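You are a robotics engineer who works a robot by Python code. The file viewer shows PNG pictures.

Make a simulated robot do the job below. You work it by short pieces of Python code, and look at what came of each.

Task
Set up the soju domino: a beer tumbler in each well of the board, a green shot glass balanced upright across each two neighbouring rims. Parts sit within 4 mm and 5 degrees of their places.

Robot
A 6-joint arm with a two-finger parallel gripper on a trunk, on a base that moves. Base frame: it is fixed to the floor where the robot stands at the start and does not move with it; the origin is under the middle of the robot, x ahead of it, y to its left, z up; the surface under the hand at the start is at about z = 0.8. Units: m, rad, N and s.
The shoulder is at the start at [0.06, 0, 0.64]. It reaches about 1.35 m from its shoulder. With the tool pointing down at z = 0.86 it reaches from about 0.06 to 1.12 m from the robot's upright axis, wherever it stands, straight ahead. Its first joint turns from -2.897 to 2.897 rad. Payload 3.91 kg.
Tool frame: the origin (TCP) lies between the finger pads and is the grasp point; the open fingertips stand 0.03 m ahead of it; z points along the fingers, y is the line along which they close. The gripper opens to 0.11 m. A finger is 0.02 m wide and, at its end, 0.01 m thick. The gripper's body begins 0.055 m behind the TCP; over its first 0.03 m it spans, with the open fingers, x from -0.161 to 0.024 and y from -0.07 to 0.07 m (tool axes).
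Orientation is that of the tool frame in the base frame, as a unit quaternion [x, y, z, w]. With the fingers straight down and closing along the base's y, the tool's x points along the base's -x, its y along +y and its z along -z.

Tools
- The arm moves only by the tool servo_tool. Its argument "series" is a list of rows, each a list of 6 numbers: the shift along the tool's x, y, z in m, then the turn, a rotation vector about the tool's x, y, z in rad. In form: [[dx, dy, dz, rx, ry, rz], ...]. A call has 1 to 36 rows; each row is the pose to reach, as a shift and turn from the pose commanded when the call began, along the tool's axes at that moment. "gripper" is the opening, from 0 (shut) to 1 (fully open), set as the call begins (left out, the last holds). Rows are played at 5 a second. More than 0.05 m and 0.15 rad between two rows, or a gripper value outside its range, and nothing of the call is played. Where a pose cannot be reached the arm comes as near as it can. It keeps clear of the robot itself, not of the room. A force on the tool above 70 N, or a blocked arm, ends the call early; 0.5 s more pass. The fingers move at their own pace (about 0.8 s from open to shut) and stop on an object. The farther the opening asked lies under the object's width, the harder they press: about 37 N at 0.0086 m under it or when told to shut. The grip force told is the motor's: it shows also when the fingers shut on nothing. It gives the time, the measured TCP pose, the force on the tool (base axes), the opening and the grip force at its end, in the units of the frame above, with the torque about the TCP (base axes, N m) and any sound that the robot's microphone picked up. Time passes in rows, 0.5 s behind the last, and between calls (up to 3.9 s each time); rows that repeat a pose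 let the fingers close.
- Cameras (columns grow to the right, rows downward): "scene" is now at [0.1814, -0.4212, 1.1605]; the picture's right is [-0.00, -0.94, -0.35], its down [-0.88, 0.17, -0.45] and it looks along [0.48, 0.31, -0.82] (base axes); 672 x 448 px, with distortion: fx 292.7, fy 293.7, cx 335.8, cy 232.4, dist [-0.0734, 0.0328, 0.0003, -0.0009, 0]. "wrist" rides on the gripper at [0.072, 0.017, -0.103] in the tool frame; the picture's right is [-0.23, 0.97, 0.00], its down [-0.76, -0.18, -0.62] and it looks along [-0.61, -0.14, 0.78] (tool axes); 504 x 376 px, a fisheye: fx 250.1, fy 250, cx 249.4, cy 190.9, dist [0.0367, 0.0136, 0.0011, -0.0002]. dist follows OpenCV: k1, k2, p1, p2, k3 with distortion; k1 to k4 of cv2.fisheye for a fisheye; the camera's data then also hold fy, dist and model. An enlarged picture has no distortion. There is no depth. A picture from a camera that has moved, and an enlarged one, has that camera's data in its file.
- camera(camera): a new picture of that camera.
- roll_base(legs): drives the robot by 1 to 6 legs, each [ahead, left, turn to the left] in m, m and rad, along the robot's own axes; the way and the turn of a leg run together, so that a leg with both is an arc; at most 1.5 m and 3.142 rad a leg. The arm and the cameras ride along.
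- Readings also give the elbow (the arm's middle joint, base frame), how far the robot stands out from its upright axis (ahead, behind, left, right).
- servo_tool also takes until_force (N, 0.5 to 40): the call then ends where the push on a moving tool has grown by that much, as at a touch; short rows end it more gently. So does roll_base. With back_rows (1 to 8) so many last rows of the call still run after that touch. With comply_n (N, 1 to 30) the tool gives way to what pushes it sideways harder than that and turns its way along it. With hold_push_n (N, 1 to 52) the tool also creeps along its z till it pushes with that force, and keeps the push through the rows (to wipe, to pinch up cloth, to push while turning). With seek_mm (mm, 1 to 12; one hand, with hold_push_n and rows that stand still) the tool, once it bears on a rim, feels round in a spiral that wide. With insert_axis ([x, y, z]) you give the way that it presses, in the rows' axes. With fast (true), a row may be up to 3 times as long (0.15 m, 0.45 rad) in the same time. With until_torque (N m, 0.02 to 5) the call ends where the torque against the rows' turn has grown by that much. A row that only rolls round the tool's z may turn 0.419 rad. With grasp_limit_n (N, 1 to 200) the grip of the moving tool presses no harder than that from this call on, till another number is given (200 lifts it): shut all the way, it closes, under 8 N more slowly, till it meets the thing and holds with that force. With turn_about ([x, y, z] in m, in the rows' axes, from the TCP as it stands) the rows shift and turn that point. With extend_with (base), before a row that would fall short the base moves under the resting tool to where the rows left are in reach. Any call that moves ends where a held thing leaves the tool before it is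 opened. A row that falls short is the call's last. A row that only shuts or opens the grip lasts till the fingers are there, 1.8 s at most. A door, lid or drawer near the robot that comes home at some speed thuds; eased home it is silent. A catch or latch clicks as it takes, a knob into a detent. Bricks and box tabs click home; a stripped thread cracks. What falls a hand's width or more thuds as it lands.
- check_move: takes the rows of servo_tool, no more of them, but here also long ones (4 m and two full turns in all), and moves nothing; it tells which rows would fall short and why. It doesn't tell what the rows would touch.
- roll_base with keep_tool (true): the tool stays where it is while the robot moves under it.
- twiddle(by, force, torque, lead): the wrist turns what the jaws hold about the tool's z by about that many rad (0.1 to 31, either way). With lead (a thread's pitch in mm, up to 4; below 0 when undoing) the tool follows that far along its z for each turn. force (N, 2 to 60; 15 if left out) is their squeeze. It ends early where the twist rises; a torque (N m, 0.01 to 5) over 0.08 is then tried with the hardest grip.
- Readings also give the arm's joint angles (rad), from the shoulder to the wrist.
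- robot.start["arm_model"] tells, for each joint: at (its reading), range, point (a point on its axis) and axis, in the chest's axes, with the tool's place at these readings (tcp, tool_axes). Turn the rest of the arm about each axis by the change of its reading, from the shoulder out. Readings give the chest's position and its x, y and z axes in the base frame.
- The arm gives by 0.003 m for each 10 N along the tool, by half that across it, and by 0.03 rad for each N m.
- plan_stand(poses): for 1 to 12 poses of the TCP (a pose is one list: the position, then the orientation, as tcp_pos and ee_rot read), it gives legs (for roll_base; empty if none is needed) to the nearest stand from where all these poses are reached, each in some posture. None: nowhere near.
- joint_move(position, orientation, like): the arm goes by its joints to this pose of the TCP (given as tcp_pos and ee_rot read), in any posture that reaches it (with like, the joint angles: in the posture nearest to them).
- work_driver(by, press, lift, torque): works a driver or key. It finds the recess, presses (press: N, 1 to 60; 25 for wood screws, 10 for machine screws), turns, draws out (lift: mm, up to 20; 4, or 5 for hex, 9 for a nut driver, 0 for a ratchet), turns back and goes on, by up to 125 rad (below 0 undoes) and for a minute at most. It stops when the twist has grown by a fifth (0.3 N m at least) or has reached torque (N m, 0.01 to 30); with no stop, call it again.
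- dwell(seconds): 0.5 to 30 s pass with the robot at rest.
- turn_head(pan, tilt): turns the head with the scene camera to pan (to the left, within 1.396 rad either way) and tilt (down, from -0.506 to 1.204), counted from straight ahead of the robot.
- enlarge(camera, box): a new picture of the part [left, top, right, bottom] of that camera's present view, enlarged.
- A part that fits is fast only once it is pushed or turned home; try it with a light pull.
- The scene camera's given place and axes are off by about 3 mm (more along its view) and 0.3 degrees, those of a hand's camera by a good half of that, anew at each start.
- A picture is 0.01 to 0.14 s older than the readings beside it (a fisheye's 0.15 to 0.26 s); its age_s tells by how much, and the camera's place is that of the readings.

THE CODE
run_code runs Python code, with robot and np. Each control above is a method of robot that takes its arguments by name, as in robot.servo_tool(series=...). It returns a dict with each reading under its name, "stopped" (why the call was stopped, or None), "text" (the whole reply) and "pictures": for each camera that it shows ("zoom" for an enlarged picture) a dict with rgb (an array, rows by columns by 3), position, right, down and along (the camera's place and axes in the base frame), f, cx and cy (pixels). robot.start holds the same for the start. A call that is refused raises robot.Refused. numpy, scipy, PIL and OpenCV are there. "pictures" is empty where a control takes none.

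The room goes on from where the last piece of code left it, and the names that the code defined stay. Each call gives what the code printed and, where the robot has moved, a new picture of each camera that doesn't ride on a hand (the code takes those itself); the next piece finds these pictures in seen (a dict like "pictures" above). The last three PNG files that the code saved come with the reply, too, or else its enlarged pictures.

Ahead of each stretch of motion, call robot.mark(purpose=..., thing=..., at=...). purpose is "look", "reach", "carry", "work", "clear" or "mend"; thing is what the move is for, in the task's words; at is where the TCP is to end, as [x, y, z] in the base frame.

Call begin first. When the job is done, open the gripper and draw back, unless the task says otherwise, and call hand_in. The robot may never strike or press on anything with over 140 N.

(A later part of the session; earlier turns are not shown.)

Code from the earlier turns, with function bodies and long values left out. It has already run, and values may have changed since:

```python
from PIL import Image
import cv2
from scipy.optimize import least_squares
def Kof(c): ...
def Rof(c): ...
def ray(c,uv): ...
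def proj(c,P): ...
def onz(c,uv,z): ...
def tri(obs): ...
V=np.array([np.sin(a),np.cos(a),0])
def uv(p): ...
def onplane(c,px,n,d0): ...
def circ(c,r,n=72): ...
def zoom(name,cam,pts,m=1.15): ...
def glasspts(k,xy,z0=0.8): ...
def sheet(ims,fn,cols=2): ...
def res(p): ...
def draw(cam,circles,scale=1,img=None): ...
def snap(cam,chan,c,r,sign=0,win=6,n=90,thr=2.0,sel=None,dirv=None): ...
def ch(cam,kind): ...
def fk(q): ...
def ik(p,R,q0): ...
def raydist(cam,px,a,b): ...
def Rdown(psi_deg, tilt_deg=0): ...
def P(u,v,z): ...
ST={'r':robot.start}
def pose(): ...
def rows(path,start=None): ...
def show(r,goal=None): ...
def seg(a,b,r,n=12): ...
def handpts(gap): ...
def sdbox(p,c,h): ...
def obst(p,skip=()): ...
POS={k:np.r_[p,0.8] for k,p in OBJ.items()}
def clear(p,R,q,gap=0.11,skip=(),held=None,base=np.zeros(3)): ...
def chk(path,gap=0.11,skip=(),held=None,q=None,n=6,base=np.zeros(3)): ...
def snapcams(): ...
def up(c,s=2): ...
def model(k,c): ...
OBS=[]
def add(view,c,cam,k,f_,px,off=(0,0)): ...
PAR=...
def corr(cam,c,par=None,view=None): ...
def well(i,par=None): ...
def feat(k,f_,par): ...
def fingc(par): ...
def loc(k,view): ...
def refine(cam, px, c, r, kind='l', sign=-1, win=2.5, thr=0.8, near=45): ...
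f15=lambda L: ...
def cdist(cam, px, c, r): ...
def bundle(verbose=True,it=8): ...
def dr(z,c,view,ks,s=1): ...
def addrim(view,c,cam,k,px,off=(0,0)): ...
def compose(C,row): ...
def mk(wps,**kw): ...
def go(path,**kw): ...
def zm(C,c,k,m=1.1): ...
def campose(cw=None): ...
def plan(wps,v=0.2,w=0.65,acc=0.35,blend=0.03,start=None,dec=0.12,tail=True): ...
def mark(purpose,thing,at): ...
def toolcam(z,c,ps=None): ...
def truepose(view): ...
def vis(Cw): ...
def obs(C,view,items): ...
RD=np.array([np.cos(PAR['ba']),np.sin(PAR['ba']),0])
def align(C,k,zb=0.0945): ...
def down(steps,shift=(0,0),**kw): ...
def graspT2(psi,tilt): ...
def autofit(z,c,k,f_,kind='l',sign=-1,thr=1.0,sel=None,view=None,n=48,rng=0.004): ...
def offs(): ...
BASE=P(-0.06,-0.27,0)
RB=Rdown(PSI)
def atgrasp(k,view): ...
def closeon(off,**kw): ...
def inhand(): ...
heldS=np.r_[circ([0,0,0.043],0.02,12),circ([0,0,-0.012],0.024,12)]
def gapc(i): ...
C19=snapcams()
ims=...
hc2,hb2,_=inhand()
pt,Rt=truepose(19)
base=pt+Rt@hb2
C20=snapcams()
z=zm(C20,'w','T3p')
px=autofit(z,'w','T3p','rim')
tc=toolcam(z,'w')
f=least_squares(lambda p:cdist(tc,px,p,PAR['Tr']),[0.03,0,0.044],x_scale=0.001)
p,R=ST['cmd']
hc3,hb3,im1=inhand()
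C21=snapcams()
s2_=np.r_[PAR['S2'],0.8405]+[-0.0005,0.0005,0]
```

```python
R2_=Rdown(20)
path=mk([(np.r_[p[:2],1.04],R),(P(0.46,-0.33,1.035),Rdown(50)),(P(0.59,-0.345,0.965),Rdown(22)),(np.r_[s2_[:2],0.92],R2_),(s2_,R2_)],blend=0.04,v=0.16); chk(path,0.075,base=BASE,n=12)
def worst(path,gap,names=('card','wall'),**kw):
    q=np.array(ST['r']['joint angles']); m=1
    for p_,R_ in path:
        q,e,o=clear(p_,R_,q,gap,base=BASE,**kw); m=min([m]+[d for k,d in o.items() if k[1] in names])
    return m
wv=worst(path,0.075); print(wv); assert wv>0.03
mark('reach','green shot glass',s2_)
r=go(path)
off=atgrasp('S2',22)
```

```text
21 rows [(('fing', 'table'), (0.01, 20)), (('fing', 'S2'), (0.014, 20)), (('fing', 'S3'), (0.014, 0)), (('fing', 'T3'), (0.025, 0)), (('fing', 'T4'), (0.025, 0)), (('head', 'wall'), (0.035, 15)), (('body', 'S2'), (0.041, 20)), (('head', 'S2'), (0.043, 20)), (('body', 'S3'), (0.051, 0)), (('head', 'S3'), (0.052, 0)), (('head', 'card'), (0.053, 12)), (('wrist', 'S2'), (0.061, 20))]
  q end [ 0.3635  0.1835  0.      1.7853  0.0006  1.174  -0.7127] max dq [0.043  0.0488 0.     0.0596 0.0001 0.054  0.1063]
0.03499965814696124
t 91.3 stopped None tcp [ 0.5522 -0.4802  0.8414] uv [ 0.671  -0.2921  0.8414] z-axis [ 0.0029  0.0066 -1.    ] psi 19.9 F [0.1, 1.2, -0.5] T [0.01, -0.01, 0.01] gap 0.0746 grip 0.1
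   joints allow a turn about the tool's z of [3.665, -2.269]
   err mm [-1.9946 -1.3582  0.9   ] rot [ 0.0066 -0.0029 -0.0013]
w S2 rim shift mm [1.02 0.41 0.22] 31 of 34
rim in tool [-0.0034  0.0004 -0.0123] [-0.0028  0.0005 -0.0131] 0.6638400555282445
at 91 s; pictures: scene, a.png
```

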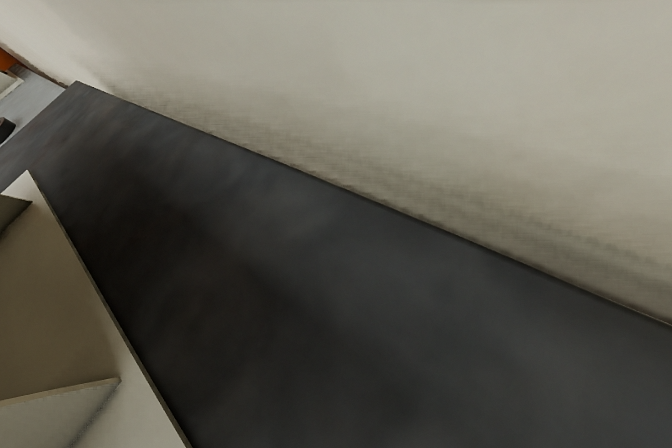

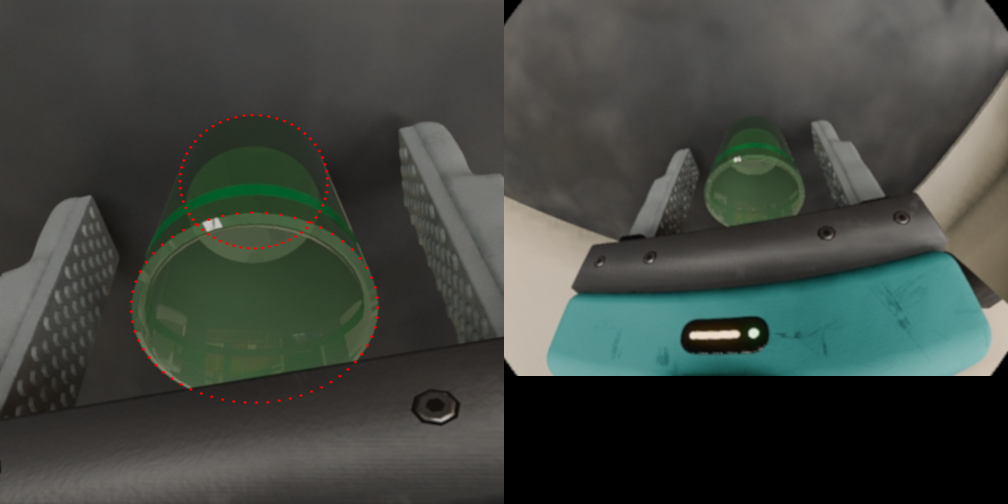

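```python
def closeon(off,**kw):
    r=go([compose(ST['cmd'],[off[0]*0.75*s_,off[1]*0.85*s_,0,0,0,0]) for s_ in (0.35,0.65,0.85,0.95,1,1,1)],gripper=0.0,**kw)
    if r['grip_force']<5: r=robot.dwell(seconds=0.5); show(r)
    assert 0.043<r['finger_gap']<0.0505 and r['grip_force']>5; return r
ST['zr']=off[2]
r=closeon(off); hc,hb,im0=inhand()
p,R=ST['cmd']; CO=np.array([0.0004,0.0015,-0.0003]); end=gapc(2)+[0,0,0.007]-RB@hb+CO
path=mk([(np.r_[p[:2],0.915],R),(P(0.59,-0.35,0.96),Rdown(22)),(P(0.47,-0.35,1.0),Rdown(52)),(end+[0,0,0.028]-RD*0.008,RB),(end,RB)],blend=0.04,v=0.15); chk(path,0.048,skip=['S2'],held=heldS,base=BASE,n=12)
wv=worst(path,0.048,skip=['S2']); print(wv); assert wv>0.028
mark('carry','green shot glass',gapc(2)-RB@hb)
r=go(path)
C23=snapcams(); hc2,hb2,im1=inhand()
sheet([im0,im1,C23['w']['rgb']],'a.png')
```

```text
t 94.2 stopped None tcp [ 0.5553 -0.4781  0.8397] uv [ 0.6733 -0.2891  0.8397] z-axis [-0.0033  0.0075 -1.    ] psi 19.8 F [-1.1, -0.4, 1.9] T [-0.03, -0.01, 0.0] gap 0.0474 grip 13.5
   mean force [-1.32, 0.02, 0.83]
   joints allow a turn about the tool's z of [3.665, -2.269]
   err mm [-0.7595 -0.3644 -0.8   ] rot [ 0.0075  0.0034 -0.0033]
in hand rim [-0.0024 -0.0003 -0.0053] base [-0.0049 -0.0017  0.0494] 0.37088980071838323
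19 rows [(('held', 'table'), (0.005, 0)), (('held', 'T1'), (0.012, 18)), (('held', 'T3'), (0.012, 18)), (('fing', 'table'), (0.018, 0)), (('held', 'S3'), (0.021, 18)), (('fing', 'T1'), (0.025, 18)), (('fing', 'T3'), (0.026, 18)), (('head', 'wall'), (0.035, 2)), (('fing', 'S3'), (0.036, 18)), (('held', 'T2'), (0.042, 16)), (('held', 'T4'), (0.049, 18)), (('head', 'S3'), (0.052, 18))]
  q end [ 0.4993 -0.3662  0.      2.0721  0.0004  1.437  -1.785 ] max dq [0.0291 0.0501 0.     0.0366 0.     0.0513 0.1328]
0.03492431100710512
t 98.9 stopped None tcp [ 0.2547 -0.4203  0.9771] uv [ 0.3692 -0.3243  0.9771] z-axis [ 0.002  0.004 -1.   ] psi 73.6 F [-0.3, 0.1, -1.2] T [-0.01, 0.02, -0.01] gap 0.0474 grip 13.8
   joints allow a turn about the tool's z of [4.712, -1.222]
   err mm [-0.5518 -0.292  -0.2985] rot [ 0.004  -0.002  -0.0014]
in hand rim [-0.0049 -0.001  -0.0007] base [-0.0067 -0.0027  0.0539] 0.5867453152840295
at 99 s; pictures: scene, a.png
```

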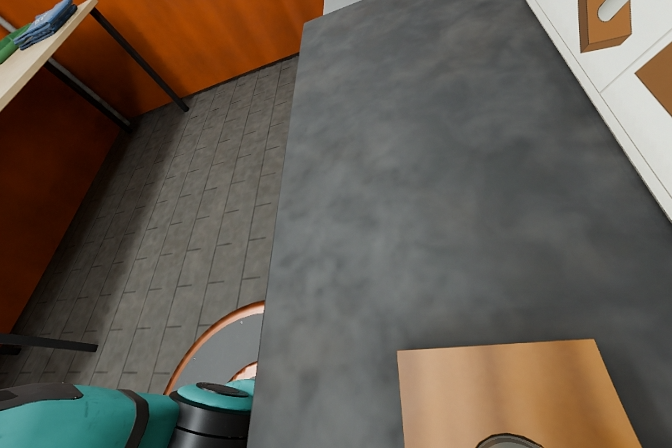

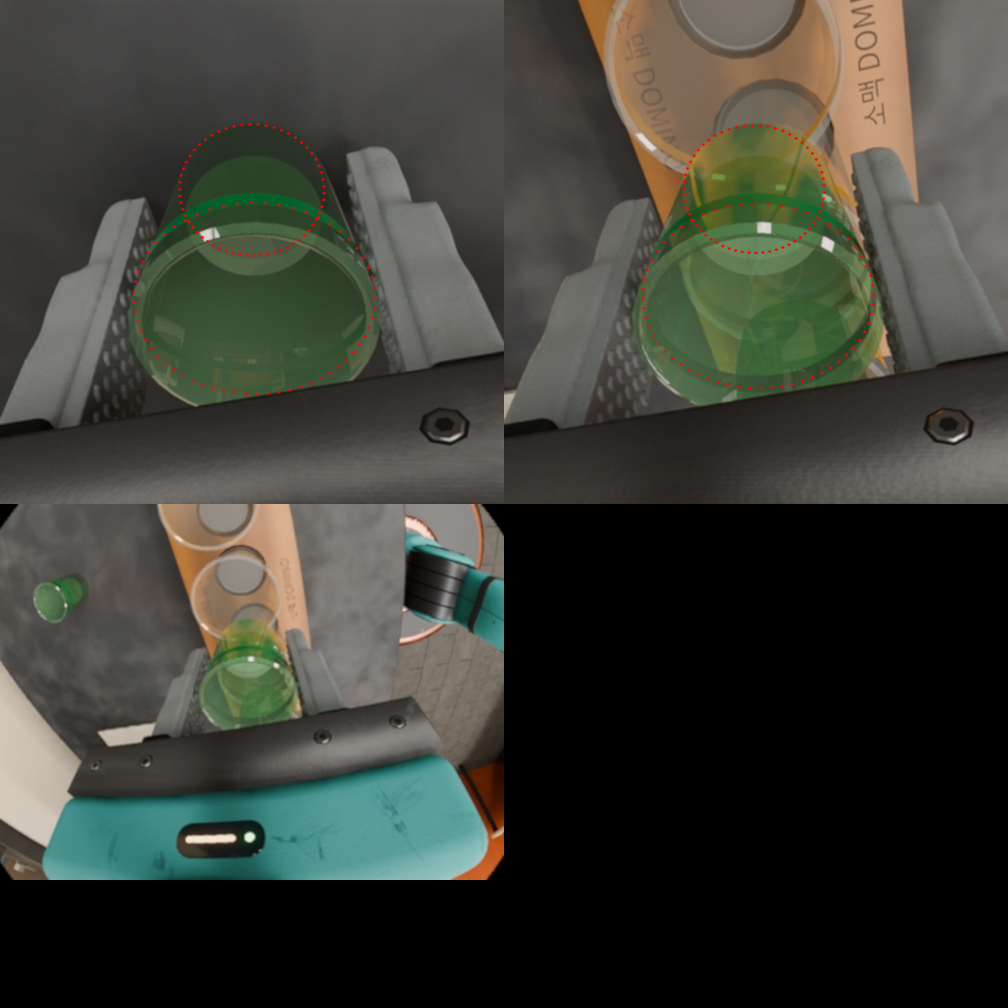

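```python
def inhand():
    C=snapcams(); pc,Rc=campose(); zr=ST['zr']; c=np.array([0,0,zr]); z=zoom('wrist',corr(C['w'],'w'),np.r_[circ(c,0.027),circ(c+[0,0,0.055],0.024)]@Rc.T+pc,1.1); tc=toolcam(z,'w')
    b=c+[0,0,PAR['Sh']]
    for win in (14,4,2.5):
        pb_=snap(tc,ch(tc,'g'),b,PAR['Sb'],sign=-1,win=win,thr=0.4,sel=lambda P_,q:P_[0]-b[0]>0.007)
        b[:2]=least_squares(lambda p:cdist(tc,pb_,[*p,b[2]],PAR['Sb']),b[:2],x_scale=0.001,loss='cauchy').x
    c[:2]=b[:2]
    for win in (5,2.5):
        px=snap(tc,ch(tc,'l'),c,PAR['Sr'],sign=-1,win=win,thr=0.8,sel=lambda P_,q:P_[0]-c[0]>0.004)
        f=least_squares(lambda p:cdist(tc,px,[*p,zr],PAR['Sr']),c[:2],x_scale=0.001,loss='cauchy'); c[:2]=f.x
    print('in hand rim',c,'base',b,np.median(np.abs(f.fun))); return c,b,draw(tc,[(c,PAR['Sr']),(b,PAR['Sb'])])
hc2,hb2,im1=inhand()
OBS[:]=[o for o in OBS if not(o[0]==19 and o[3] in('T1p','T4p'))]
PAR['T2p']=well(4)[:2].copy()
ims=obs(C23,23,[('w','T1p',None),('w','T2p',None),('w','W3',None),('w','W4',None),('w','S1',None)])
bundle(False); print({k:np.round(PAR[k],4) for k in('zt','zb','zf','pitch','B','mw','v23','Th','Tr')}); offs()
hc2,hb2,im1=inhand()
pt,Rt=truepose(23); base=pt+Rt@hb2; dG=gapc(2)-base; print('true',pt,'cmd',ST['cmd'][0],'diff mm',dG*1000,'rims mid',((PAR['T3p']+PAR['T1p'])/2-base[:2])*1000)
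sheet([dr(z_,c,23,[k]) for z_,c,k in [ims[i] for i in (0,1,2)]]+[im1],'a.png')
```

```text
in hand rim [-0.0019 -0.     -0.0131] base [-0.002  -0.0005  0.0415] 0.2602979288680778
w T1p rim shift mm [-1.61  0.88  0.21] 39 of 48
w T2p rim shift mm [-0.77 -0.8  -0.23] 25 of 48
w W3 top shift mm [-1.36  0.31  0.06] 43 of 48
w W4 top shift mm [-1.38  0.18  0.08] 26 of 48
w S1 rim shift mm [-0.88  0.16  0.09] 42 of 48
{'zt': np.float64(0.7985), 'zb': np.float64(0.8223), 'zf': np.float64(0.8119), 'pitch': np.float64(0.0629), 'B': array([ 0.2578, -0.4173]), 'mw': array([ 0.0007,  0.0007, -0.0002,  0.0003, -0.0015,  0.0005]), 'v23': array([ 0.0014, -0.0001, -0.0004, -0.0004,  0.0005, -0.0003]), 'Th': np.float64(0.1098), 'Tr': np.float64(0.0299)}
tumbler offsets mm [array([ 0.2, -0.2]), array([-0.1,  0.3]), array([0.5, 1.1]), array([ 0.3, -1.3])]
in hand rim [-0.0018 -0.0001 -0.0131] base [-0.0019 -0.0005  0.0415] 0.24432040470563937
true [ 0.2543 -0.4208  0.9781] cmd [ 0.2553 -0.42    0.9774] diff mm [  2.3049   1.7276 -14.8104] rims mid [2.5185 2.4165]
at 99 s; pictures: a.png
```

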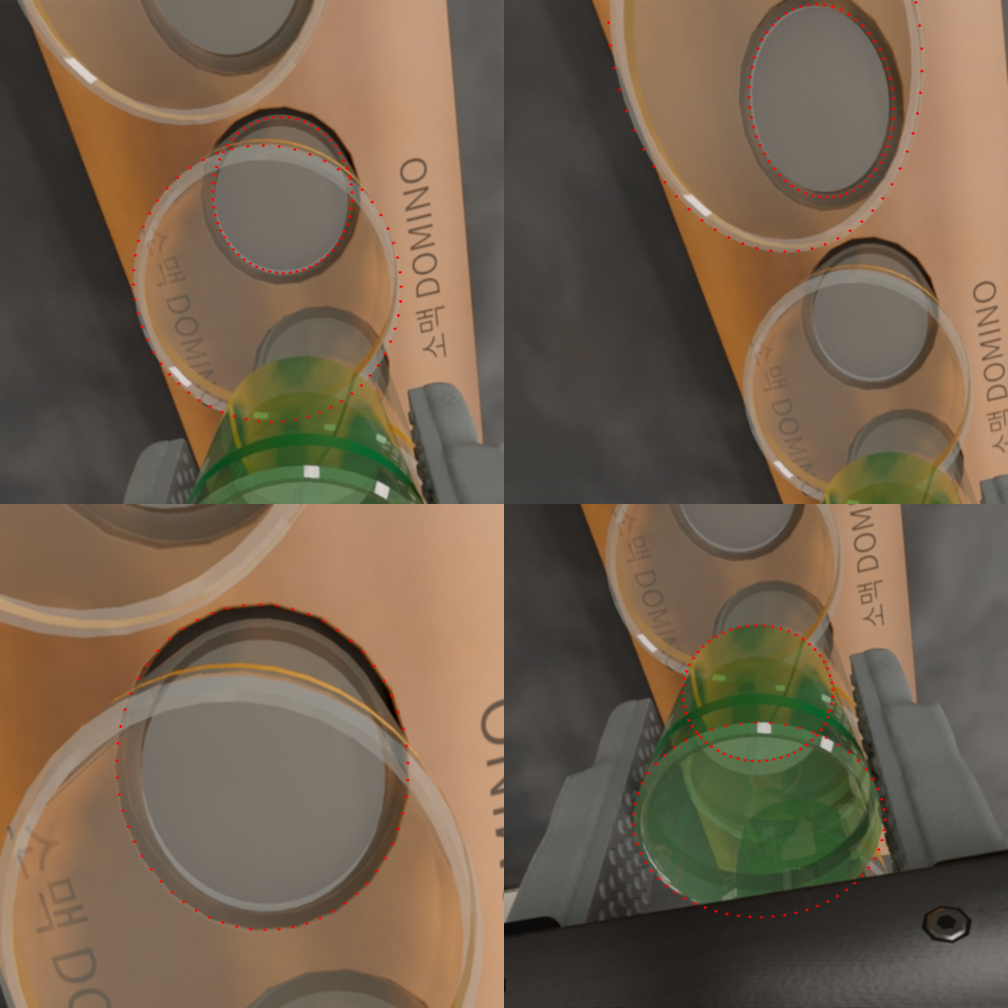

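```python
r=down([2,3,3,2.5,1.5,1,1,1,1,1,1,1],shift=(0.0016,0.002),until_force=2.0)
def checkshot(view,i,items):
    C=snapcams(); ims=obs(C,view,items); bundle(False); hc,hb,im=inhand()
    pt,Rt=truepose(view); print('gap minus base mm',(gapc(i)-pt-Rt@hb)*1000); offs()
    sheet([im,C['w']['rgb']],'a.png')
checkshot(24,2,[('w','T1p',None),('w','W3',None),('w','W4',None),('w','S1',None)])
```

```text
t 100.9 stopped stopped in row 7: the force on the tool changed by as much as was asked; the commanded pose now lies on the row's line, as far along as the tool got tcp [ 0.2546 -0.4181  0.9653] uv [ 0.3685 -0.3223  0.9653] z-axis [ 0.0016  0.0012 -1.    ] psi 73.6 F [0.1, -0.3, 0.2] T [0.0, 0.01, 0.02] gap 0.0474 grip 13.3
   joints allow a turn about the tool's z of [4.712, -1.222]
   stopped in row 7 the force on the tool changed by as much as was asked; the commanded pose now lies on the row's line, as far along as the tool got
   err mm [-2.2518 -0.092   6.9015] rot [ 0.0012 -0.0016 -0.0014]
z at touch 0.9654020572069857
w T1p rim shift mm [0.57 1.87 0.16] 39 of 48
w W3 top shift mm [0.63 1.77 0.05] 43 of 48
w W4 top shift mm [0.47 1.73 0.12] 26 of 48
w S1 rim shift mm [1.22 1.44 0.12] 41 of 48
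in hand rim [-0.0018 -0.     -0.0131] base [-0.0019 -0.0005  0.0415] 0.2670849996215374
gap minus base mm [ 1.2357 -0.5281 -1.6084]
tumbler offsets mm [array([ 0.2, -0.3]), array([-0.1,  0.3]), array([0.5, 1.1]), array([ 0.3, -1.3])]
at 101 s; pictures: scene, a.png
```

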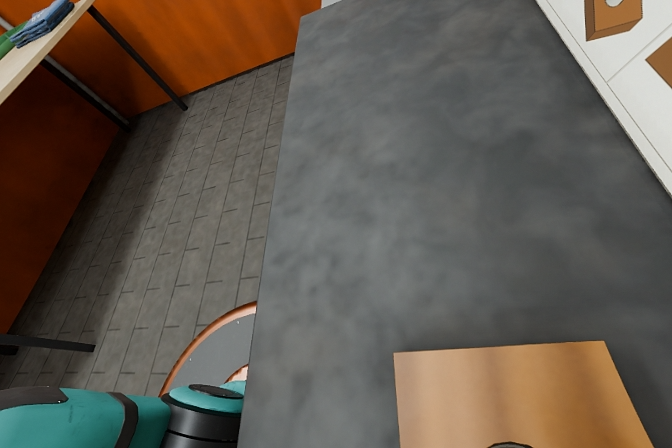

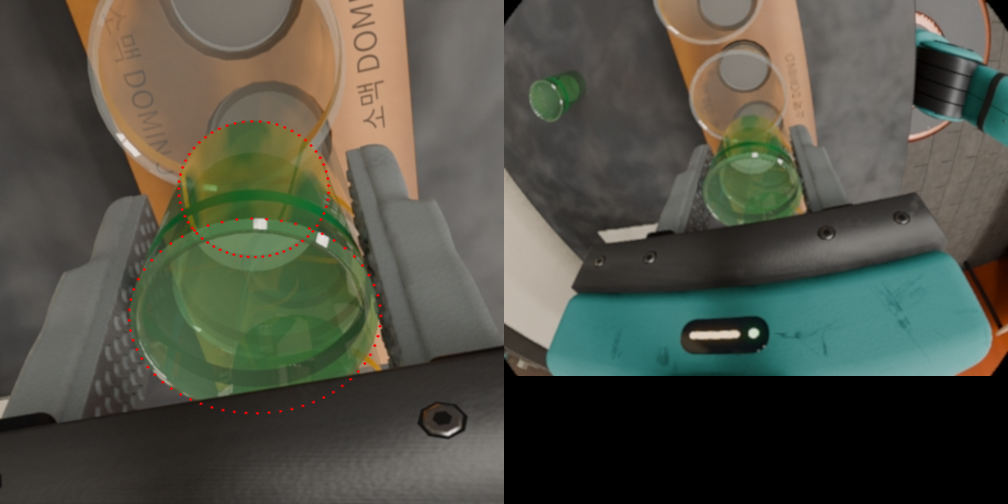

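```python
p,R=ST['cmd']; mark('clear','green shot glass',p)
r=go([ST['cmd']],gripper=0.68); assert r['finger_gap']>0.068
hc3,hb3,im1=inhand(); assert np.abs(hb3-hb2).max()<0.002
POS['S2']=gapc(2)
s1_=np.r_[PAR['S1'],0.8405]+[0.0005,0.001,0]
path=mk([(np.r_[p[:2],1.04],R),(P(0.44,-0.36,1.035),R),(np.r_[s1_[:2],0.92],R),(s1_,R)],blend=0.04,v=0.16); chk(path,0.075,base=BASE,n=12)
wv=worst(path,0.075); print(wv); assert wv>0.03
mark('reach','green shot glass',s1_)
r=go(path)
off=atgrasp('S1',25)
```

```text
t 101.8 stopped None tcp [ 0.256  -0.4178  0.9657] uv [ 0.3697 -0.3216  0.9657] z-axis [-0.0012  0.0016 -1.    ] psi 73.6 F [-0.5, -0.6, -0.2] T [0.01, 0.0, 0.01] gap 0.075 grip 0.1
   mean force [-0.16, 0.04, 0.29]
   joints allow a turn about the tool's z of [4.712, -1.222]
   err mm [-0.8518  0.208   0.2979] rot [ 0.0016  0.0012 -0.0014]
in hand rim [-0.0017 -0.0002 -0.0131] base [-0.0017 -0.0004  0.0415] 0.2618614520772051
18 rows [(('fing', 'table'), (0.011, 17)), (('fing', 'S2'), (0.013, 0)), (('fing', 'S1'), (0.014, 17)), (('fing', 'T1'), (0.023, 0)), (('fing', 'T3'), (0.024, 0)), (('body', 'S1'), (0.041, 17)), (('fing', 'S3'), (0.041, 1)), (('head', 'S1'), (0.043, 17)), (('head', 'S3'), (0.047, 0)), (('body', 'S2'), (0.05, 0)), (('head', 'S2'), (0.051, 0)), (('body', 'S3'), (0.053, 0))]
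  q end [ 0.5396  0.0578  0.      1.9393  0.0003  1.1458 -1.8254] max dq [0.02   0.0505 0.     0.058  0.     0.0532 0.02  ]
0.06766959139150042
t 106.1 stopped None tcp [ 0.4342 -0.5455  0.84  ] uv [ 0.5781 -0.3898  0.84  ] z-axis [ 0.0004  0.0028 -1.    ] psi 73.6 F [0.2, -0.1, -0.2] T [0.02, 0.01, 0.03] gap 0.075 grip 0.1
   joints allow a turn about the tool's z of [4.712, -1.047]
   err mm [-0.9462  0.1199 -0.5   ] rot [ 0.0028 -0.0004 -0.0014]
w S1 rim shift mm [ 1.37 -0.38  0.09] 25 of 34
rim in tool [-0.0011 -0.0021 -0.013 ] [-0.0008 -0.002  -0.0135] 0.5337309177514122
at 106 s; pictures: scene, a.png
```

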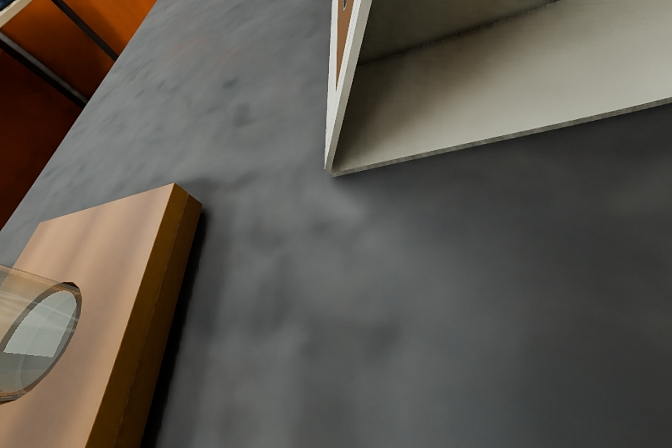

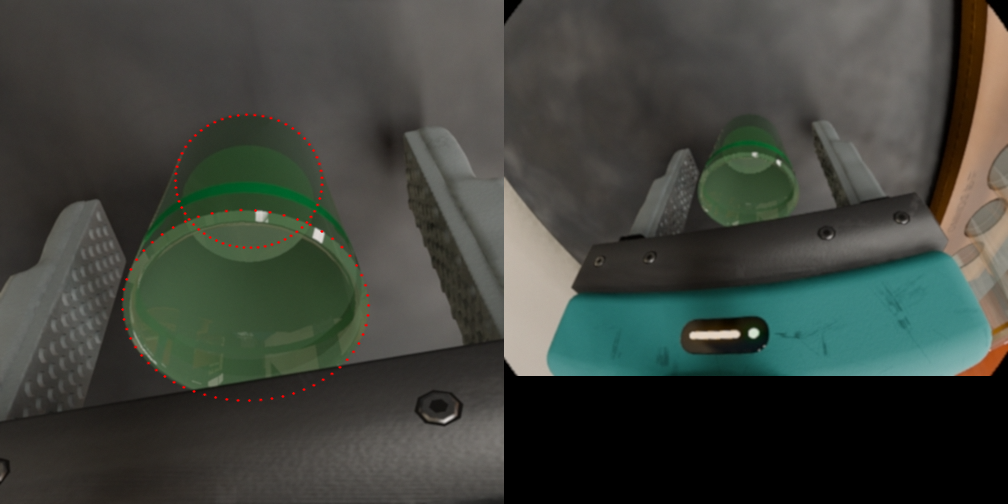

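```python
ST['zr']=off[2]+0.0008
r=closeon(off); hc,hb,im0=inhand(); assert np.abs(hb[:2]).max()<0.004
p,R=ST['cmd']; CO=np.array([0.0008,0.001,0.0]); end=gapc(3)+[0,0,0.007]-RB@hb+CO
path=mk([(np.r_[p[:2],0.89],R),(P(0.47,-0.395,1.0),R),(end+[0,0,0.028]-RD*0.006,RB),(end,RB)],blend=0.04,v=0.15); chk(path,0.048,skip=['S1'],held=heldS,base=BASE,n=10)
mark('carry','green shot glass',gapc(3)-RB@hb)
r=go(path)
C26=snapcams(); ims=obs(C26,26,[('w','T2p',None),('w','W4',None),('w','W3',lambda P_,q:(P_-well(3))@V<-0.005),('s','W1',None)])
bundle(False); offs(); hc2,hb2,im1=inhand()
pt,Rt=truepose(26); base=pt+Rt@hb2; dG=gapc(3)-base; print('true',pt,'cmd',ST['cmd'][0],'diff mm',dG*1000,'rims mid',((PAR['T2p']+PAR['T1p'])/2-base[:2])*1000,PAR['v26'])
sheet([dr(z_,c,26,[k]) for z_,c,k in [ims[i] for i in (0,1,3)]]+[im1],'a.png')
```

```text
t 109.3 stopped None tcp [ 0.4351 -0.5472  0.8393] uv [ 0.5794 -0.3912  0.8393] z-axis [ 0.0024  0.0068 -1.    ] psi 73.6 F [-0.7, 0.2, 0.5] T [-0.02, 0.01, -0.01] gap 0.0465 grip 12.3
   mean force [0.18, 0.0, 0.56]
   joints allow a turn about the tool's z of [4.712, -1.047]
   err mm [-1.8075 -1.6779 -1.2   ] rot [ 0.0068 -0.0024 -0.0014]
in hand rim [-0.0017 -0.0004 -0.0127] base [-0.0012 -0.0006  0.042 ] 0.27155289081853345
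16 rows [(('held', 'table'), (0.004, 0)), (('held', 'T1'), (0.005, 15)), (('held', 'T2'), (0.005, 15)), (('held', 'S2'), (0.015, 15)), (('fing', 'table'), (0.017, 0)), (('fing', 'T1'), (0.018, 15)), (('fing', 'T2'), (0.018, 15)), (('fing', 'S2'), (0.033, 15)), (('head', 'S3'), (0.044, 15)), (('held', 'T3'), (0.044, 15))]
  q end [ 0.645  -0.333   0.      2.0606  0.0002  1.4153 -1.9307] max dq [0.0152 0.0456 0.     0.0345 0.     0.0477 0.0152]
t 113.1 stopped None tcp [ 0.2405 -0.478   0.9707] uv [ 0.373  -0.3836  0.9707] z-axis [-0.0044 -0.0008 -1.    ] psi 73.7 F [-0.5, 0.1, -0.9] T [0.02, 0.02, 0.0] gap 0.0465 grip 12.7
   joints allow a turn about the tool's z of [4.887, -1.047]
   err mm [ 0.5409 -0.5674 -0.1336] rot [-0.0008  0.0044  0.0014]
w T2p rim shift mm [0.17 0.29 0.1 ] 38 of 48
w W4 top shift mm [ 0.2  -0.03  0.05] 41 of 48
w W3 top shift mm [0.31 0.12 0.16] 20 of 21
s W1 top shift mm [ 0.5  -1.13  0.22] 38 of 48
tumbler offsets mm [array([ 0.2, -0.2]), array([-0.1,  0.3]), array([0.5, 1.3]), array([ 0.2, -0.7])]
in hand rim [-0.0017 -0.0003 -0.0127] base [-0.0013 -0.0006  0.042 ] 0.19035824645570842
true [ 0.2398 -0.4768  0.9704] cmd [ 0.24   -0.4774  0.9708] diff mm [-0.456  -1.7491 -6.5238] rims mid [-0.1256 -1.4218] [-0.0003  0.0008 -0.001  -0.0015 -0.0002 -0.0021]
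at 113 s; pictures: scene, a.png
```

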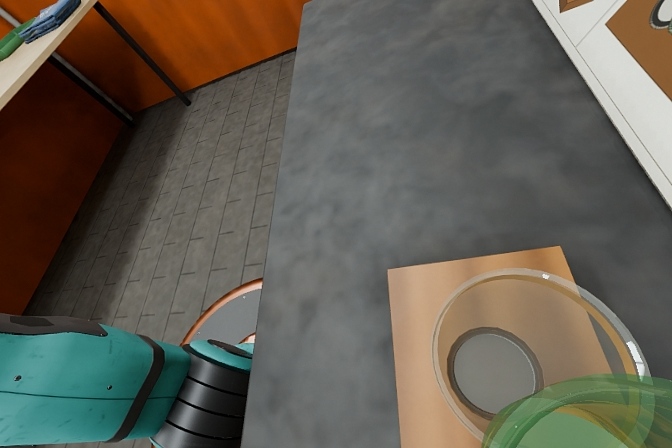

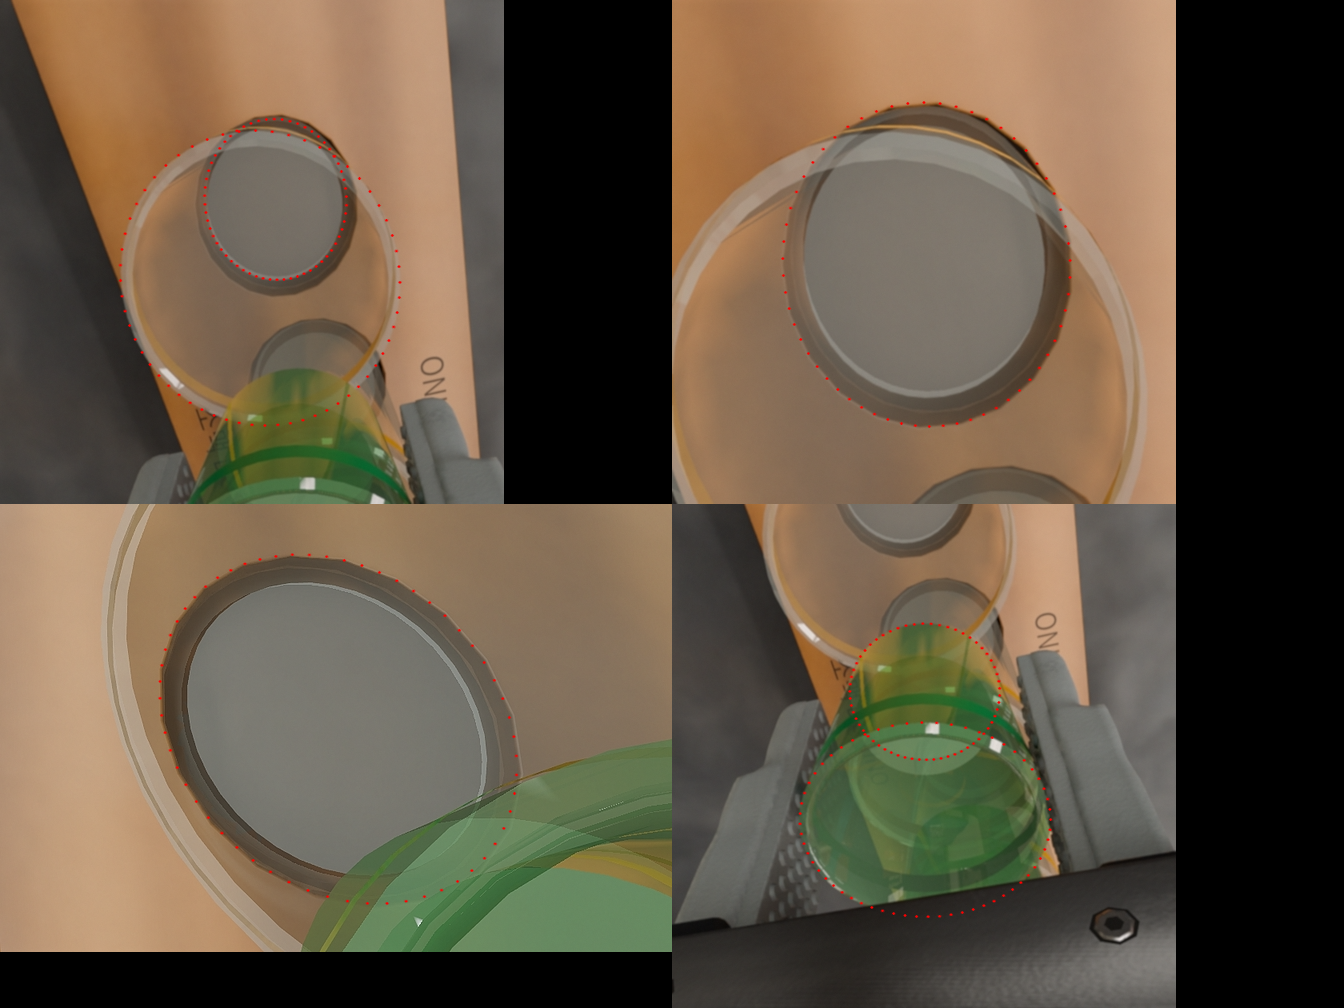

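```python
r=down([1.2,1.5,1.3,1,1,1,1,1,1,1],shift=(-0.0002,-0.0011),until_force=2.0)
checkshot(27,3,[('w','T2p',None),('w','W4',None),('w','W3',lambda P_,q:(P_-well(3))@V<-0.005),('s','W1',None)])
```

```text
t 115.3 stopped stopped in row 9: the force on the tool changed by as much as was asked; the commanded pose now lies on the row's line, as far along as the tool got tcp [ 0.239  -0.4773  0.9632] uv [ 0.3714 -0.3834  0.9632] z-axis [-0.0044 -0.0008 -1.    ] psi 73.7 F [0.3, -0.7, 0.9] T [0.0, -0.01, 0.04] gap 0.0465 grip 12.6
   joints allow a turn about the tool's z of [4.887, -1.047]
   stopped in row 9 the force on the tool changed by as much as was asked; the commanded pose now lies on the row's line, as far along as the tool got
   err mm [-0.7591  1.2326  3.3664] rot [-0.0008  0.0044  0.0014]
z at touch 0.9640019504919184
w T2p rim shift mm [ 0.08 -0.14  0.22] 41 of 48
w W4 top shift mm [0.01 0.08 0.11] 41 of 48
w W3 top shift mm [0.13 0.07 0.07] 19 of 21
s W1 top shift mm [ 0.39 -0.66  0.15] 39 of 48
in hand rim [-0.0018 -0.0004 -0.0127] base [-0.0013 -0.0006  0.042 ] 0.22330617093665675
gap minus base mm [ 0.8419 -0.8278  0.2659]
tumbler offsets mm [array([ 0.2, -0.2]), array([-0.1,  0.4]), array([0.4, 1.4]), array([ 0.1, -0.6])]
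at 115 s; pictures: scene, a.png
```

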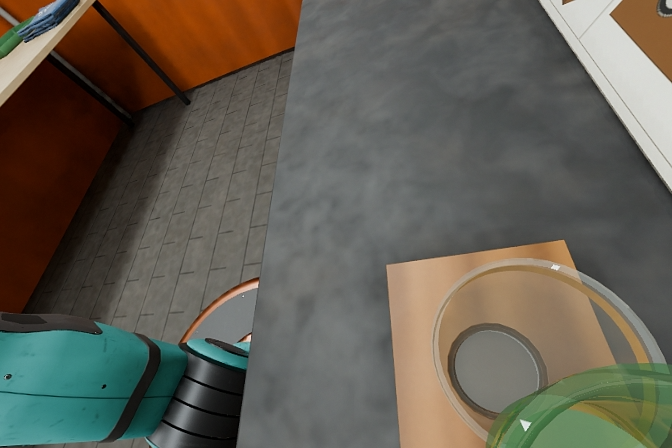

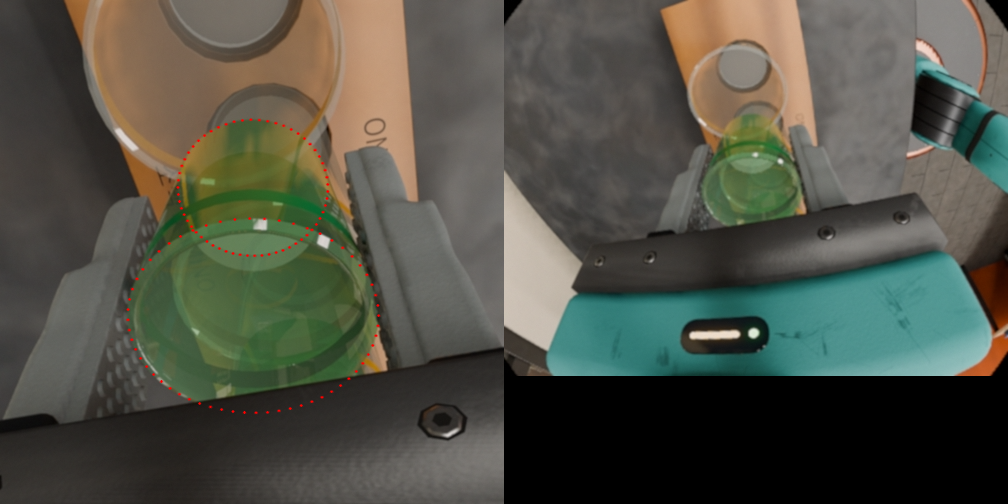

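```python
p,R=ST['cmd']; e_=P(0.31,-0.41,1.15); mark('clear','green shot glass',e_)
r=go([ST['cmd']],gripper=0.75); assert r['finger_gap']>0.07
POS['S1']=gapc(3)
path=mk([(np.r_[p[:2],1.045],R),(e_,R)],blend=0.04,v=0.15); chk(path,0.082,base=BASE)
r=go(path,gripper=1.0)
C28=snapcams(); Image.fromarray(up(C28['w'])).save('b.png')
for k,i in (('S3p',1),('S2p',2),('S1p',3)): PAR[k]=gapc(i)[:2].copy()
z=zoom('wrist',corr(C28['w'],'w'),np.r_[circ(well(4),0.035),circ(well(1),0.035),circ(gapc(1)+[0,0,0.055],0.03),circ(well(1)+[0,0,0.1],0.035)],1.1); ZF_=z
sheet([cv2.resize(z['rgb'],None,fx=1.3,fy=1.3,interpolation=cv2.INTER_CUBIC),draw(corr(z,'w'),[feat(k,'rim',PAR) for k in ('S1p','S2p','S3p','T2p','T4p')],1.3)],'a.png')
```

```text
t 116.7 stopped None tcp [ 0.2381 -0.4771  0.9623] uv [ 0.3705 -0.3835  0.9623] z-axis [-0.0056  0.0008 -1.    ] psi 73.7 F [0.4, 0.4, 0.7] T [0.0, 0.03, -0.01] gap 0.0826 grip 0.1
   mean force [-0.02, -0.09, -0.02]
   joints allow a turn about the tool's z of [4.887, -1.047]
   err mm [-1.6591  1.4326 -1.702 ] rot [0.0008 0.0056 0.0014]
12 rows [(('fing', 'S1'), (0.017, 0)), (('fing', 'T1'), (0.024, 0)), (('fing', 'T2'), (0.024, 0)), (('fing', 'S2'), (0.043, 0)), (('head', 'S3'), (0.044, 0)), (('head', 'S2'), (0.045, 0))]
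  q end [ 0.7765 -0.3819  0.      1.7651  0.      1.7596 -2.0621] max dq [0.0258 0.0118 0.     0.0513 0.     0.0527 0.0258]
t 119.4 stopped None tcp [ 0.1726 -0.4843  1.1494] uv [ 0.3102 -0.4101  1.1494] z-axis [ 0.0024 -0.0032 -1.    ] psi 73.7 F [0.2, 0.0, -0.6] T [-0.02, -0.02, 0.05] gap 0.1098 grip 0.1
   joints allow a turn about the tool's z of [4.887, -0.873]
   err mm [ 0.1329 -0.0944 -0.6   ] rot [-0.0032 -0.0024  0.0014]
at 119 s; pictures: scene, b.png, a.png
```

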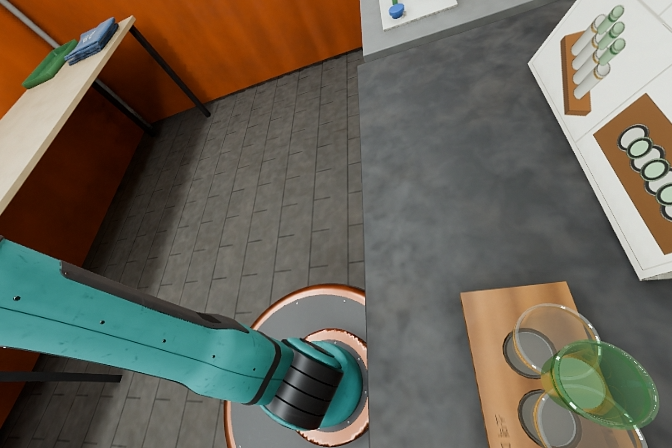

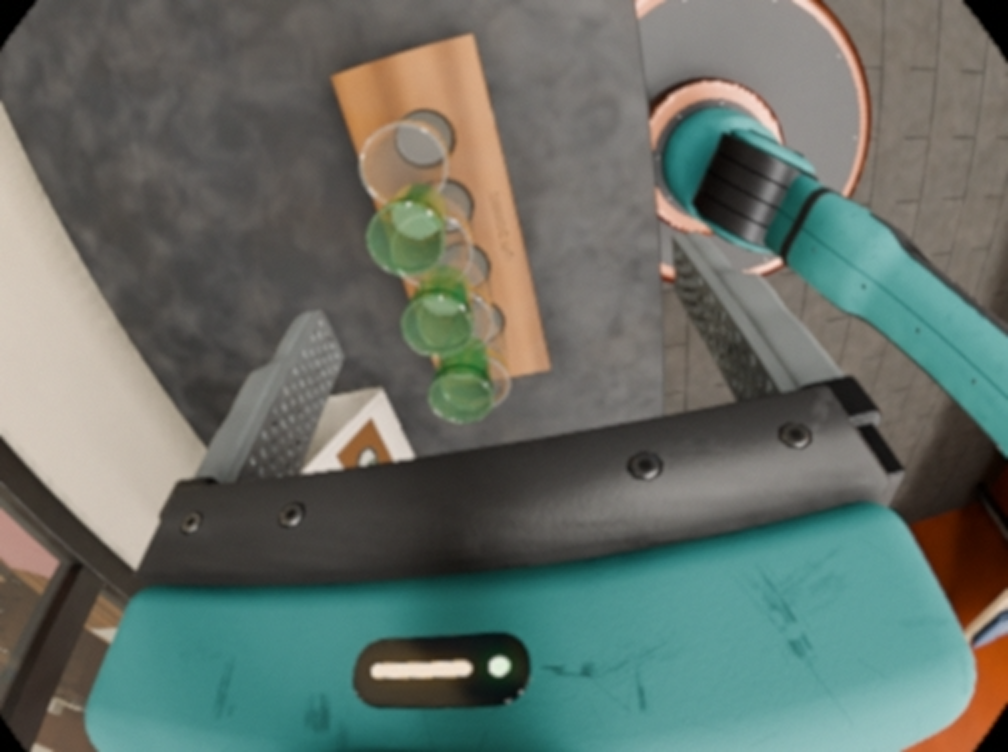

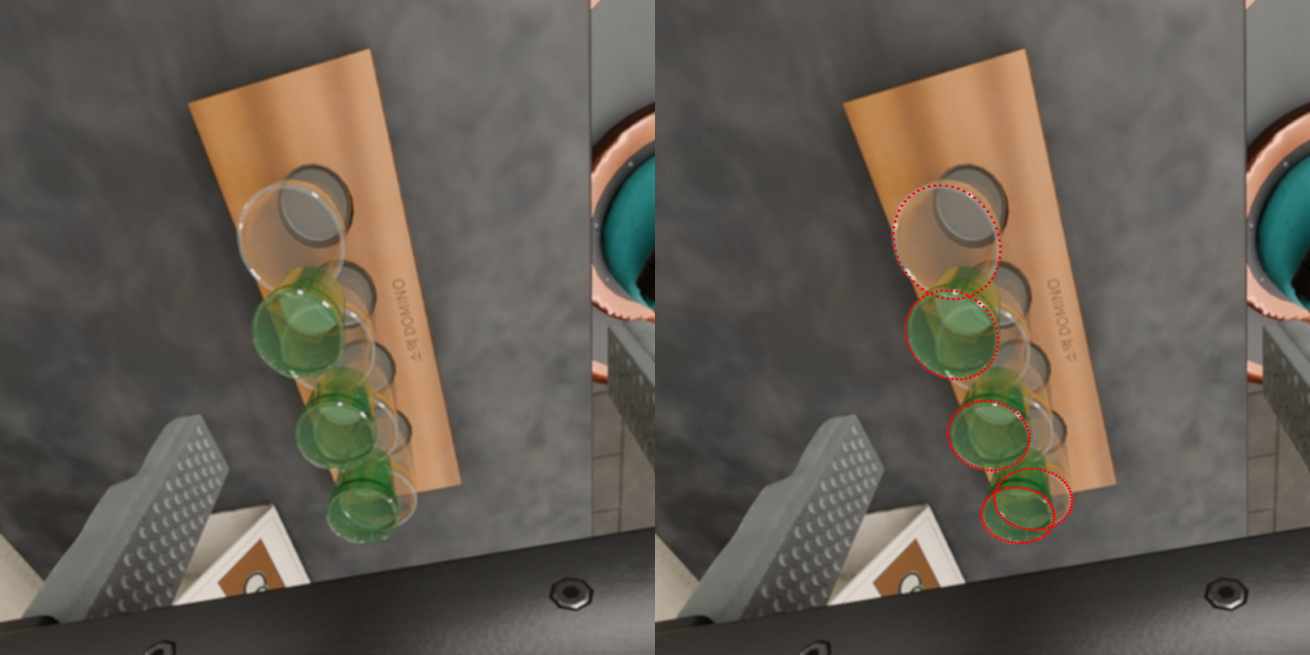

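```python
r=robot.dwell(seconds=2); show(r)
C29=snapcams()
ims=obs(C29,29,[('w','S1p',None),('w','S2p',None),('w','S3p',None),('s','S3p',None),('w','T2p',None),('w','W4',None),('s','T4p',None),('s','W1',None),('s','W2',None)])
bundle(False); offs()
print('shot rim offsets mm',[np.round((PAR[k]-gapc(i)[:2])*1000,1) for k,i in (('S3p',1),('S2p',2),('S1p',3))],PAR['v29'])
print('card corners',uv(onz(corr(C29['s'],'s',None,29),[(528,62),(641,280)],PAR['zt'])))
sheet([dr(z_,c,29,[k]) for z_,c,k in ims[:4]],'a.png')
```

```text
t 121.4 stopped None tcp [ 0.1727 -0.4844  1.1492] uv [ 0.3103 -0.4101  1.1492] z-axis [ 0.0024 -0.0032 -1.    ] psi 73.7 F [-0.2, -0.4, -0.8] T [-0.04, 0.01, -0.02] gap 0.1098 grip 0.0
   mean force [0.17, 0.06, 0.24]
w S1p rim shift mm [-0.22  0.24  0.18] 25 of 48
w S2p rim shift mm [-0.3   1.13  0.1 ] 43 of 48
w S3p rim shift mm [0.69 0.05 0.05] 35 of 48
s S3p rim shift mm [-0.01 -1.32  0.65] 26 of 48
w T2p rim shift mm [ 0.59 -0.92  0.11] 38 of 48
w W4 top shift mm [ 0.48 -0.79 -0.03] 46 of 48
s T4p rim shift mm [ 0.59 -1.3   0.19] 44 of 48
s W1 top shift mm [ 0.71 -1.57  0.08] 38 of 48
s W2 top shift mm [ 0.44 -1.72  0.1 ] 35 of 48
tumbler offsets mm [array([ 0. , -0.3]), array([-0.2,  0.3]), array([0.4, 1.3]), array([ 0. , -0.7])]
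shot rim offsets mm [array([-0.6, -0.1]), array([-1.4,  1.3]), array([-1.1,  0.8])] [ 0.0002  0.0005 -0.0015  0.0011  0.001   0.0013]
card corners [[ 0.5097  0.2783  0.7984]
 [ 0.5098 -0.1496  0.7984]]
at 121 s; pictures: scene, a.png
```

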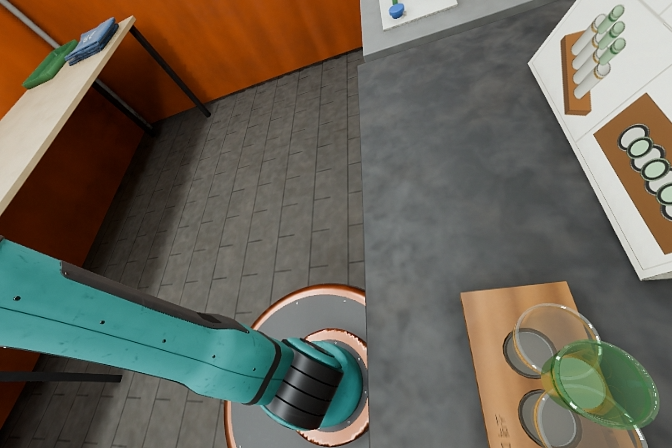

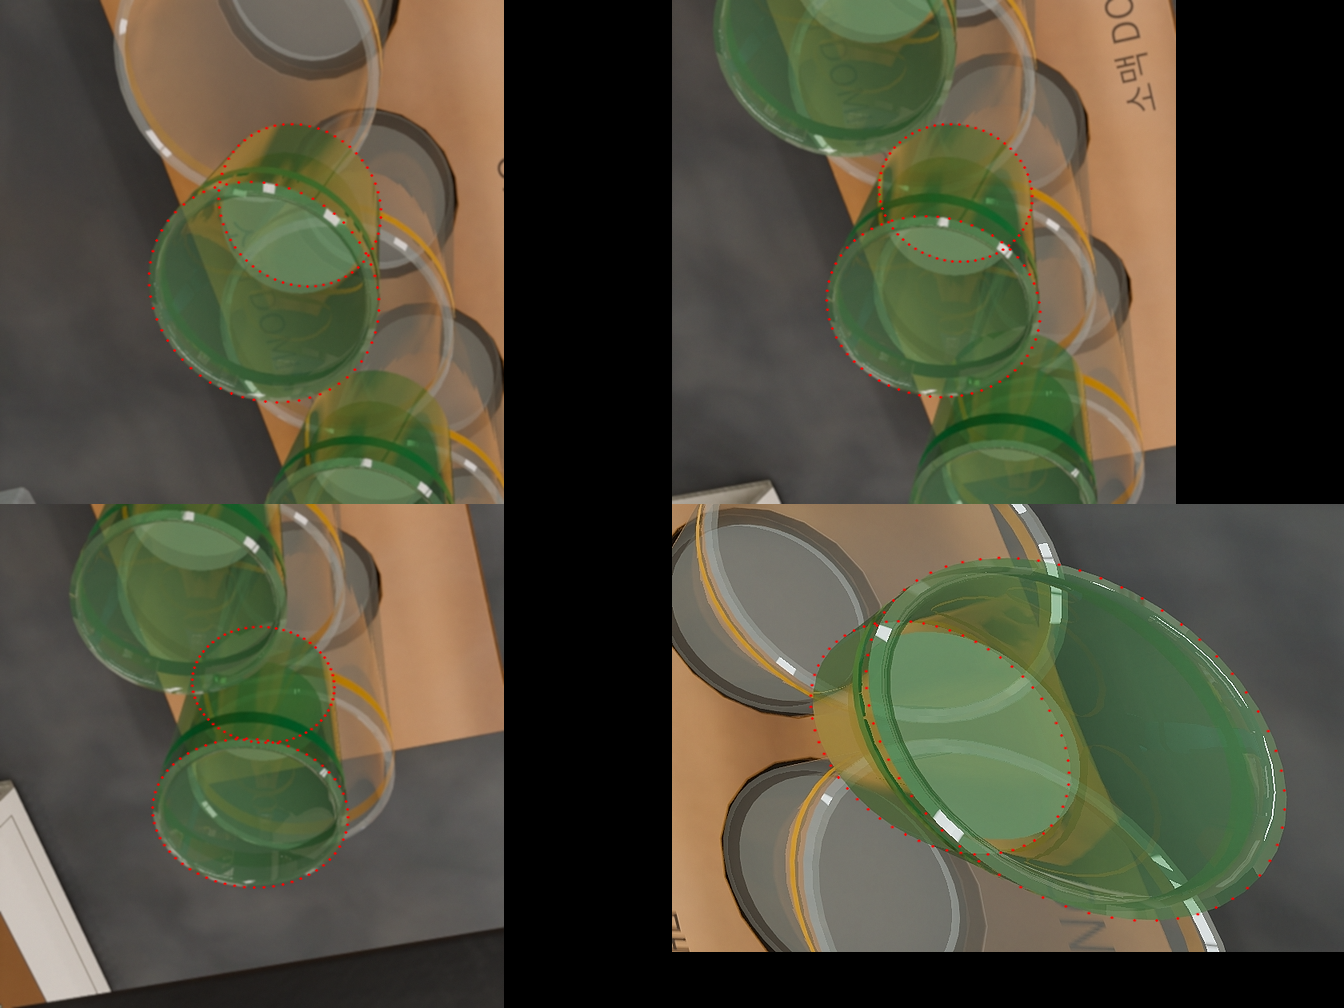

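Request:
hand_in()

```text
Handed in.
```

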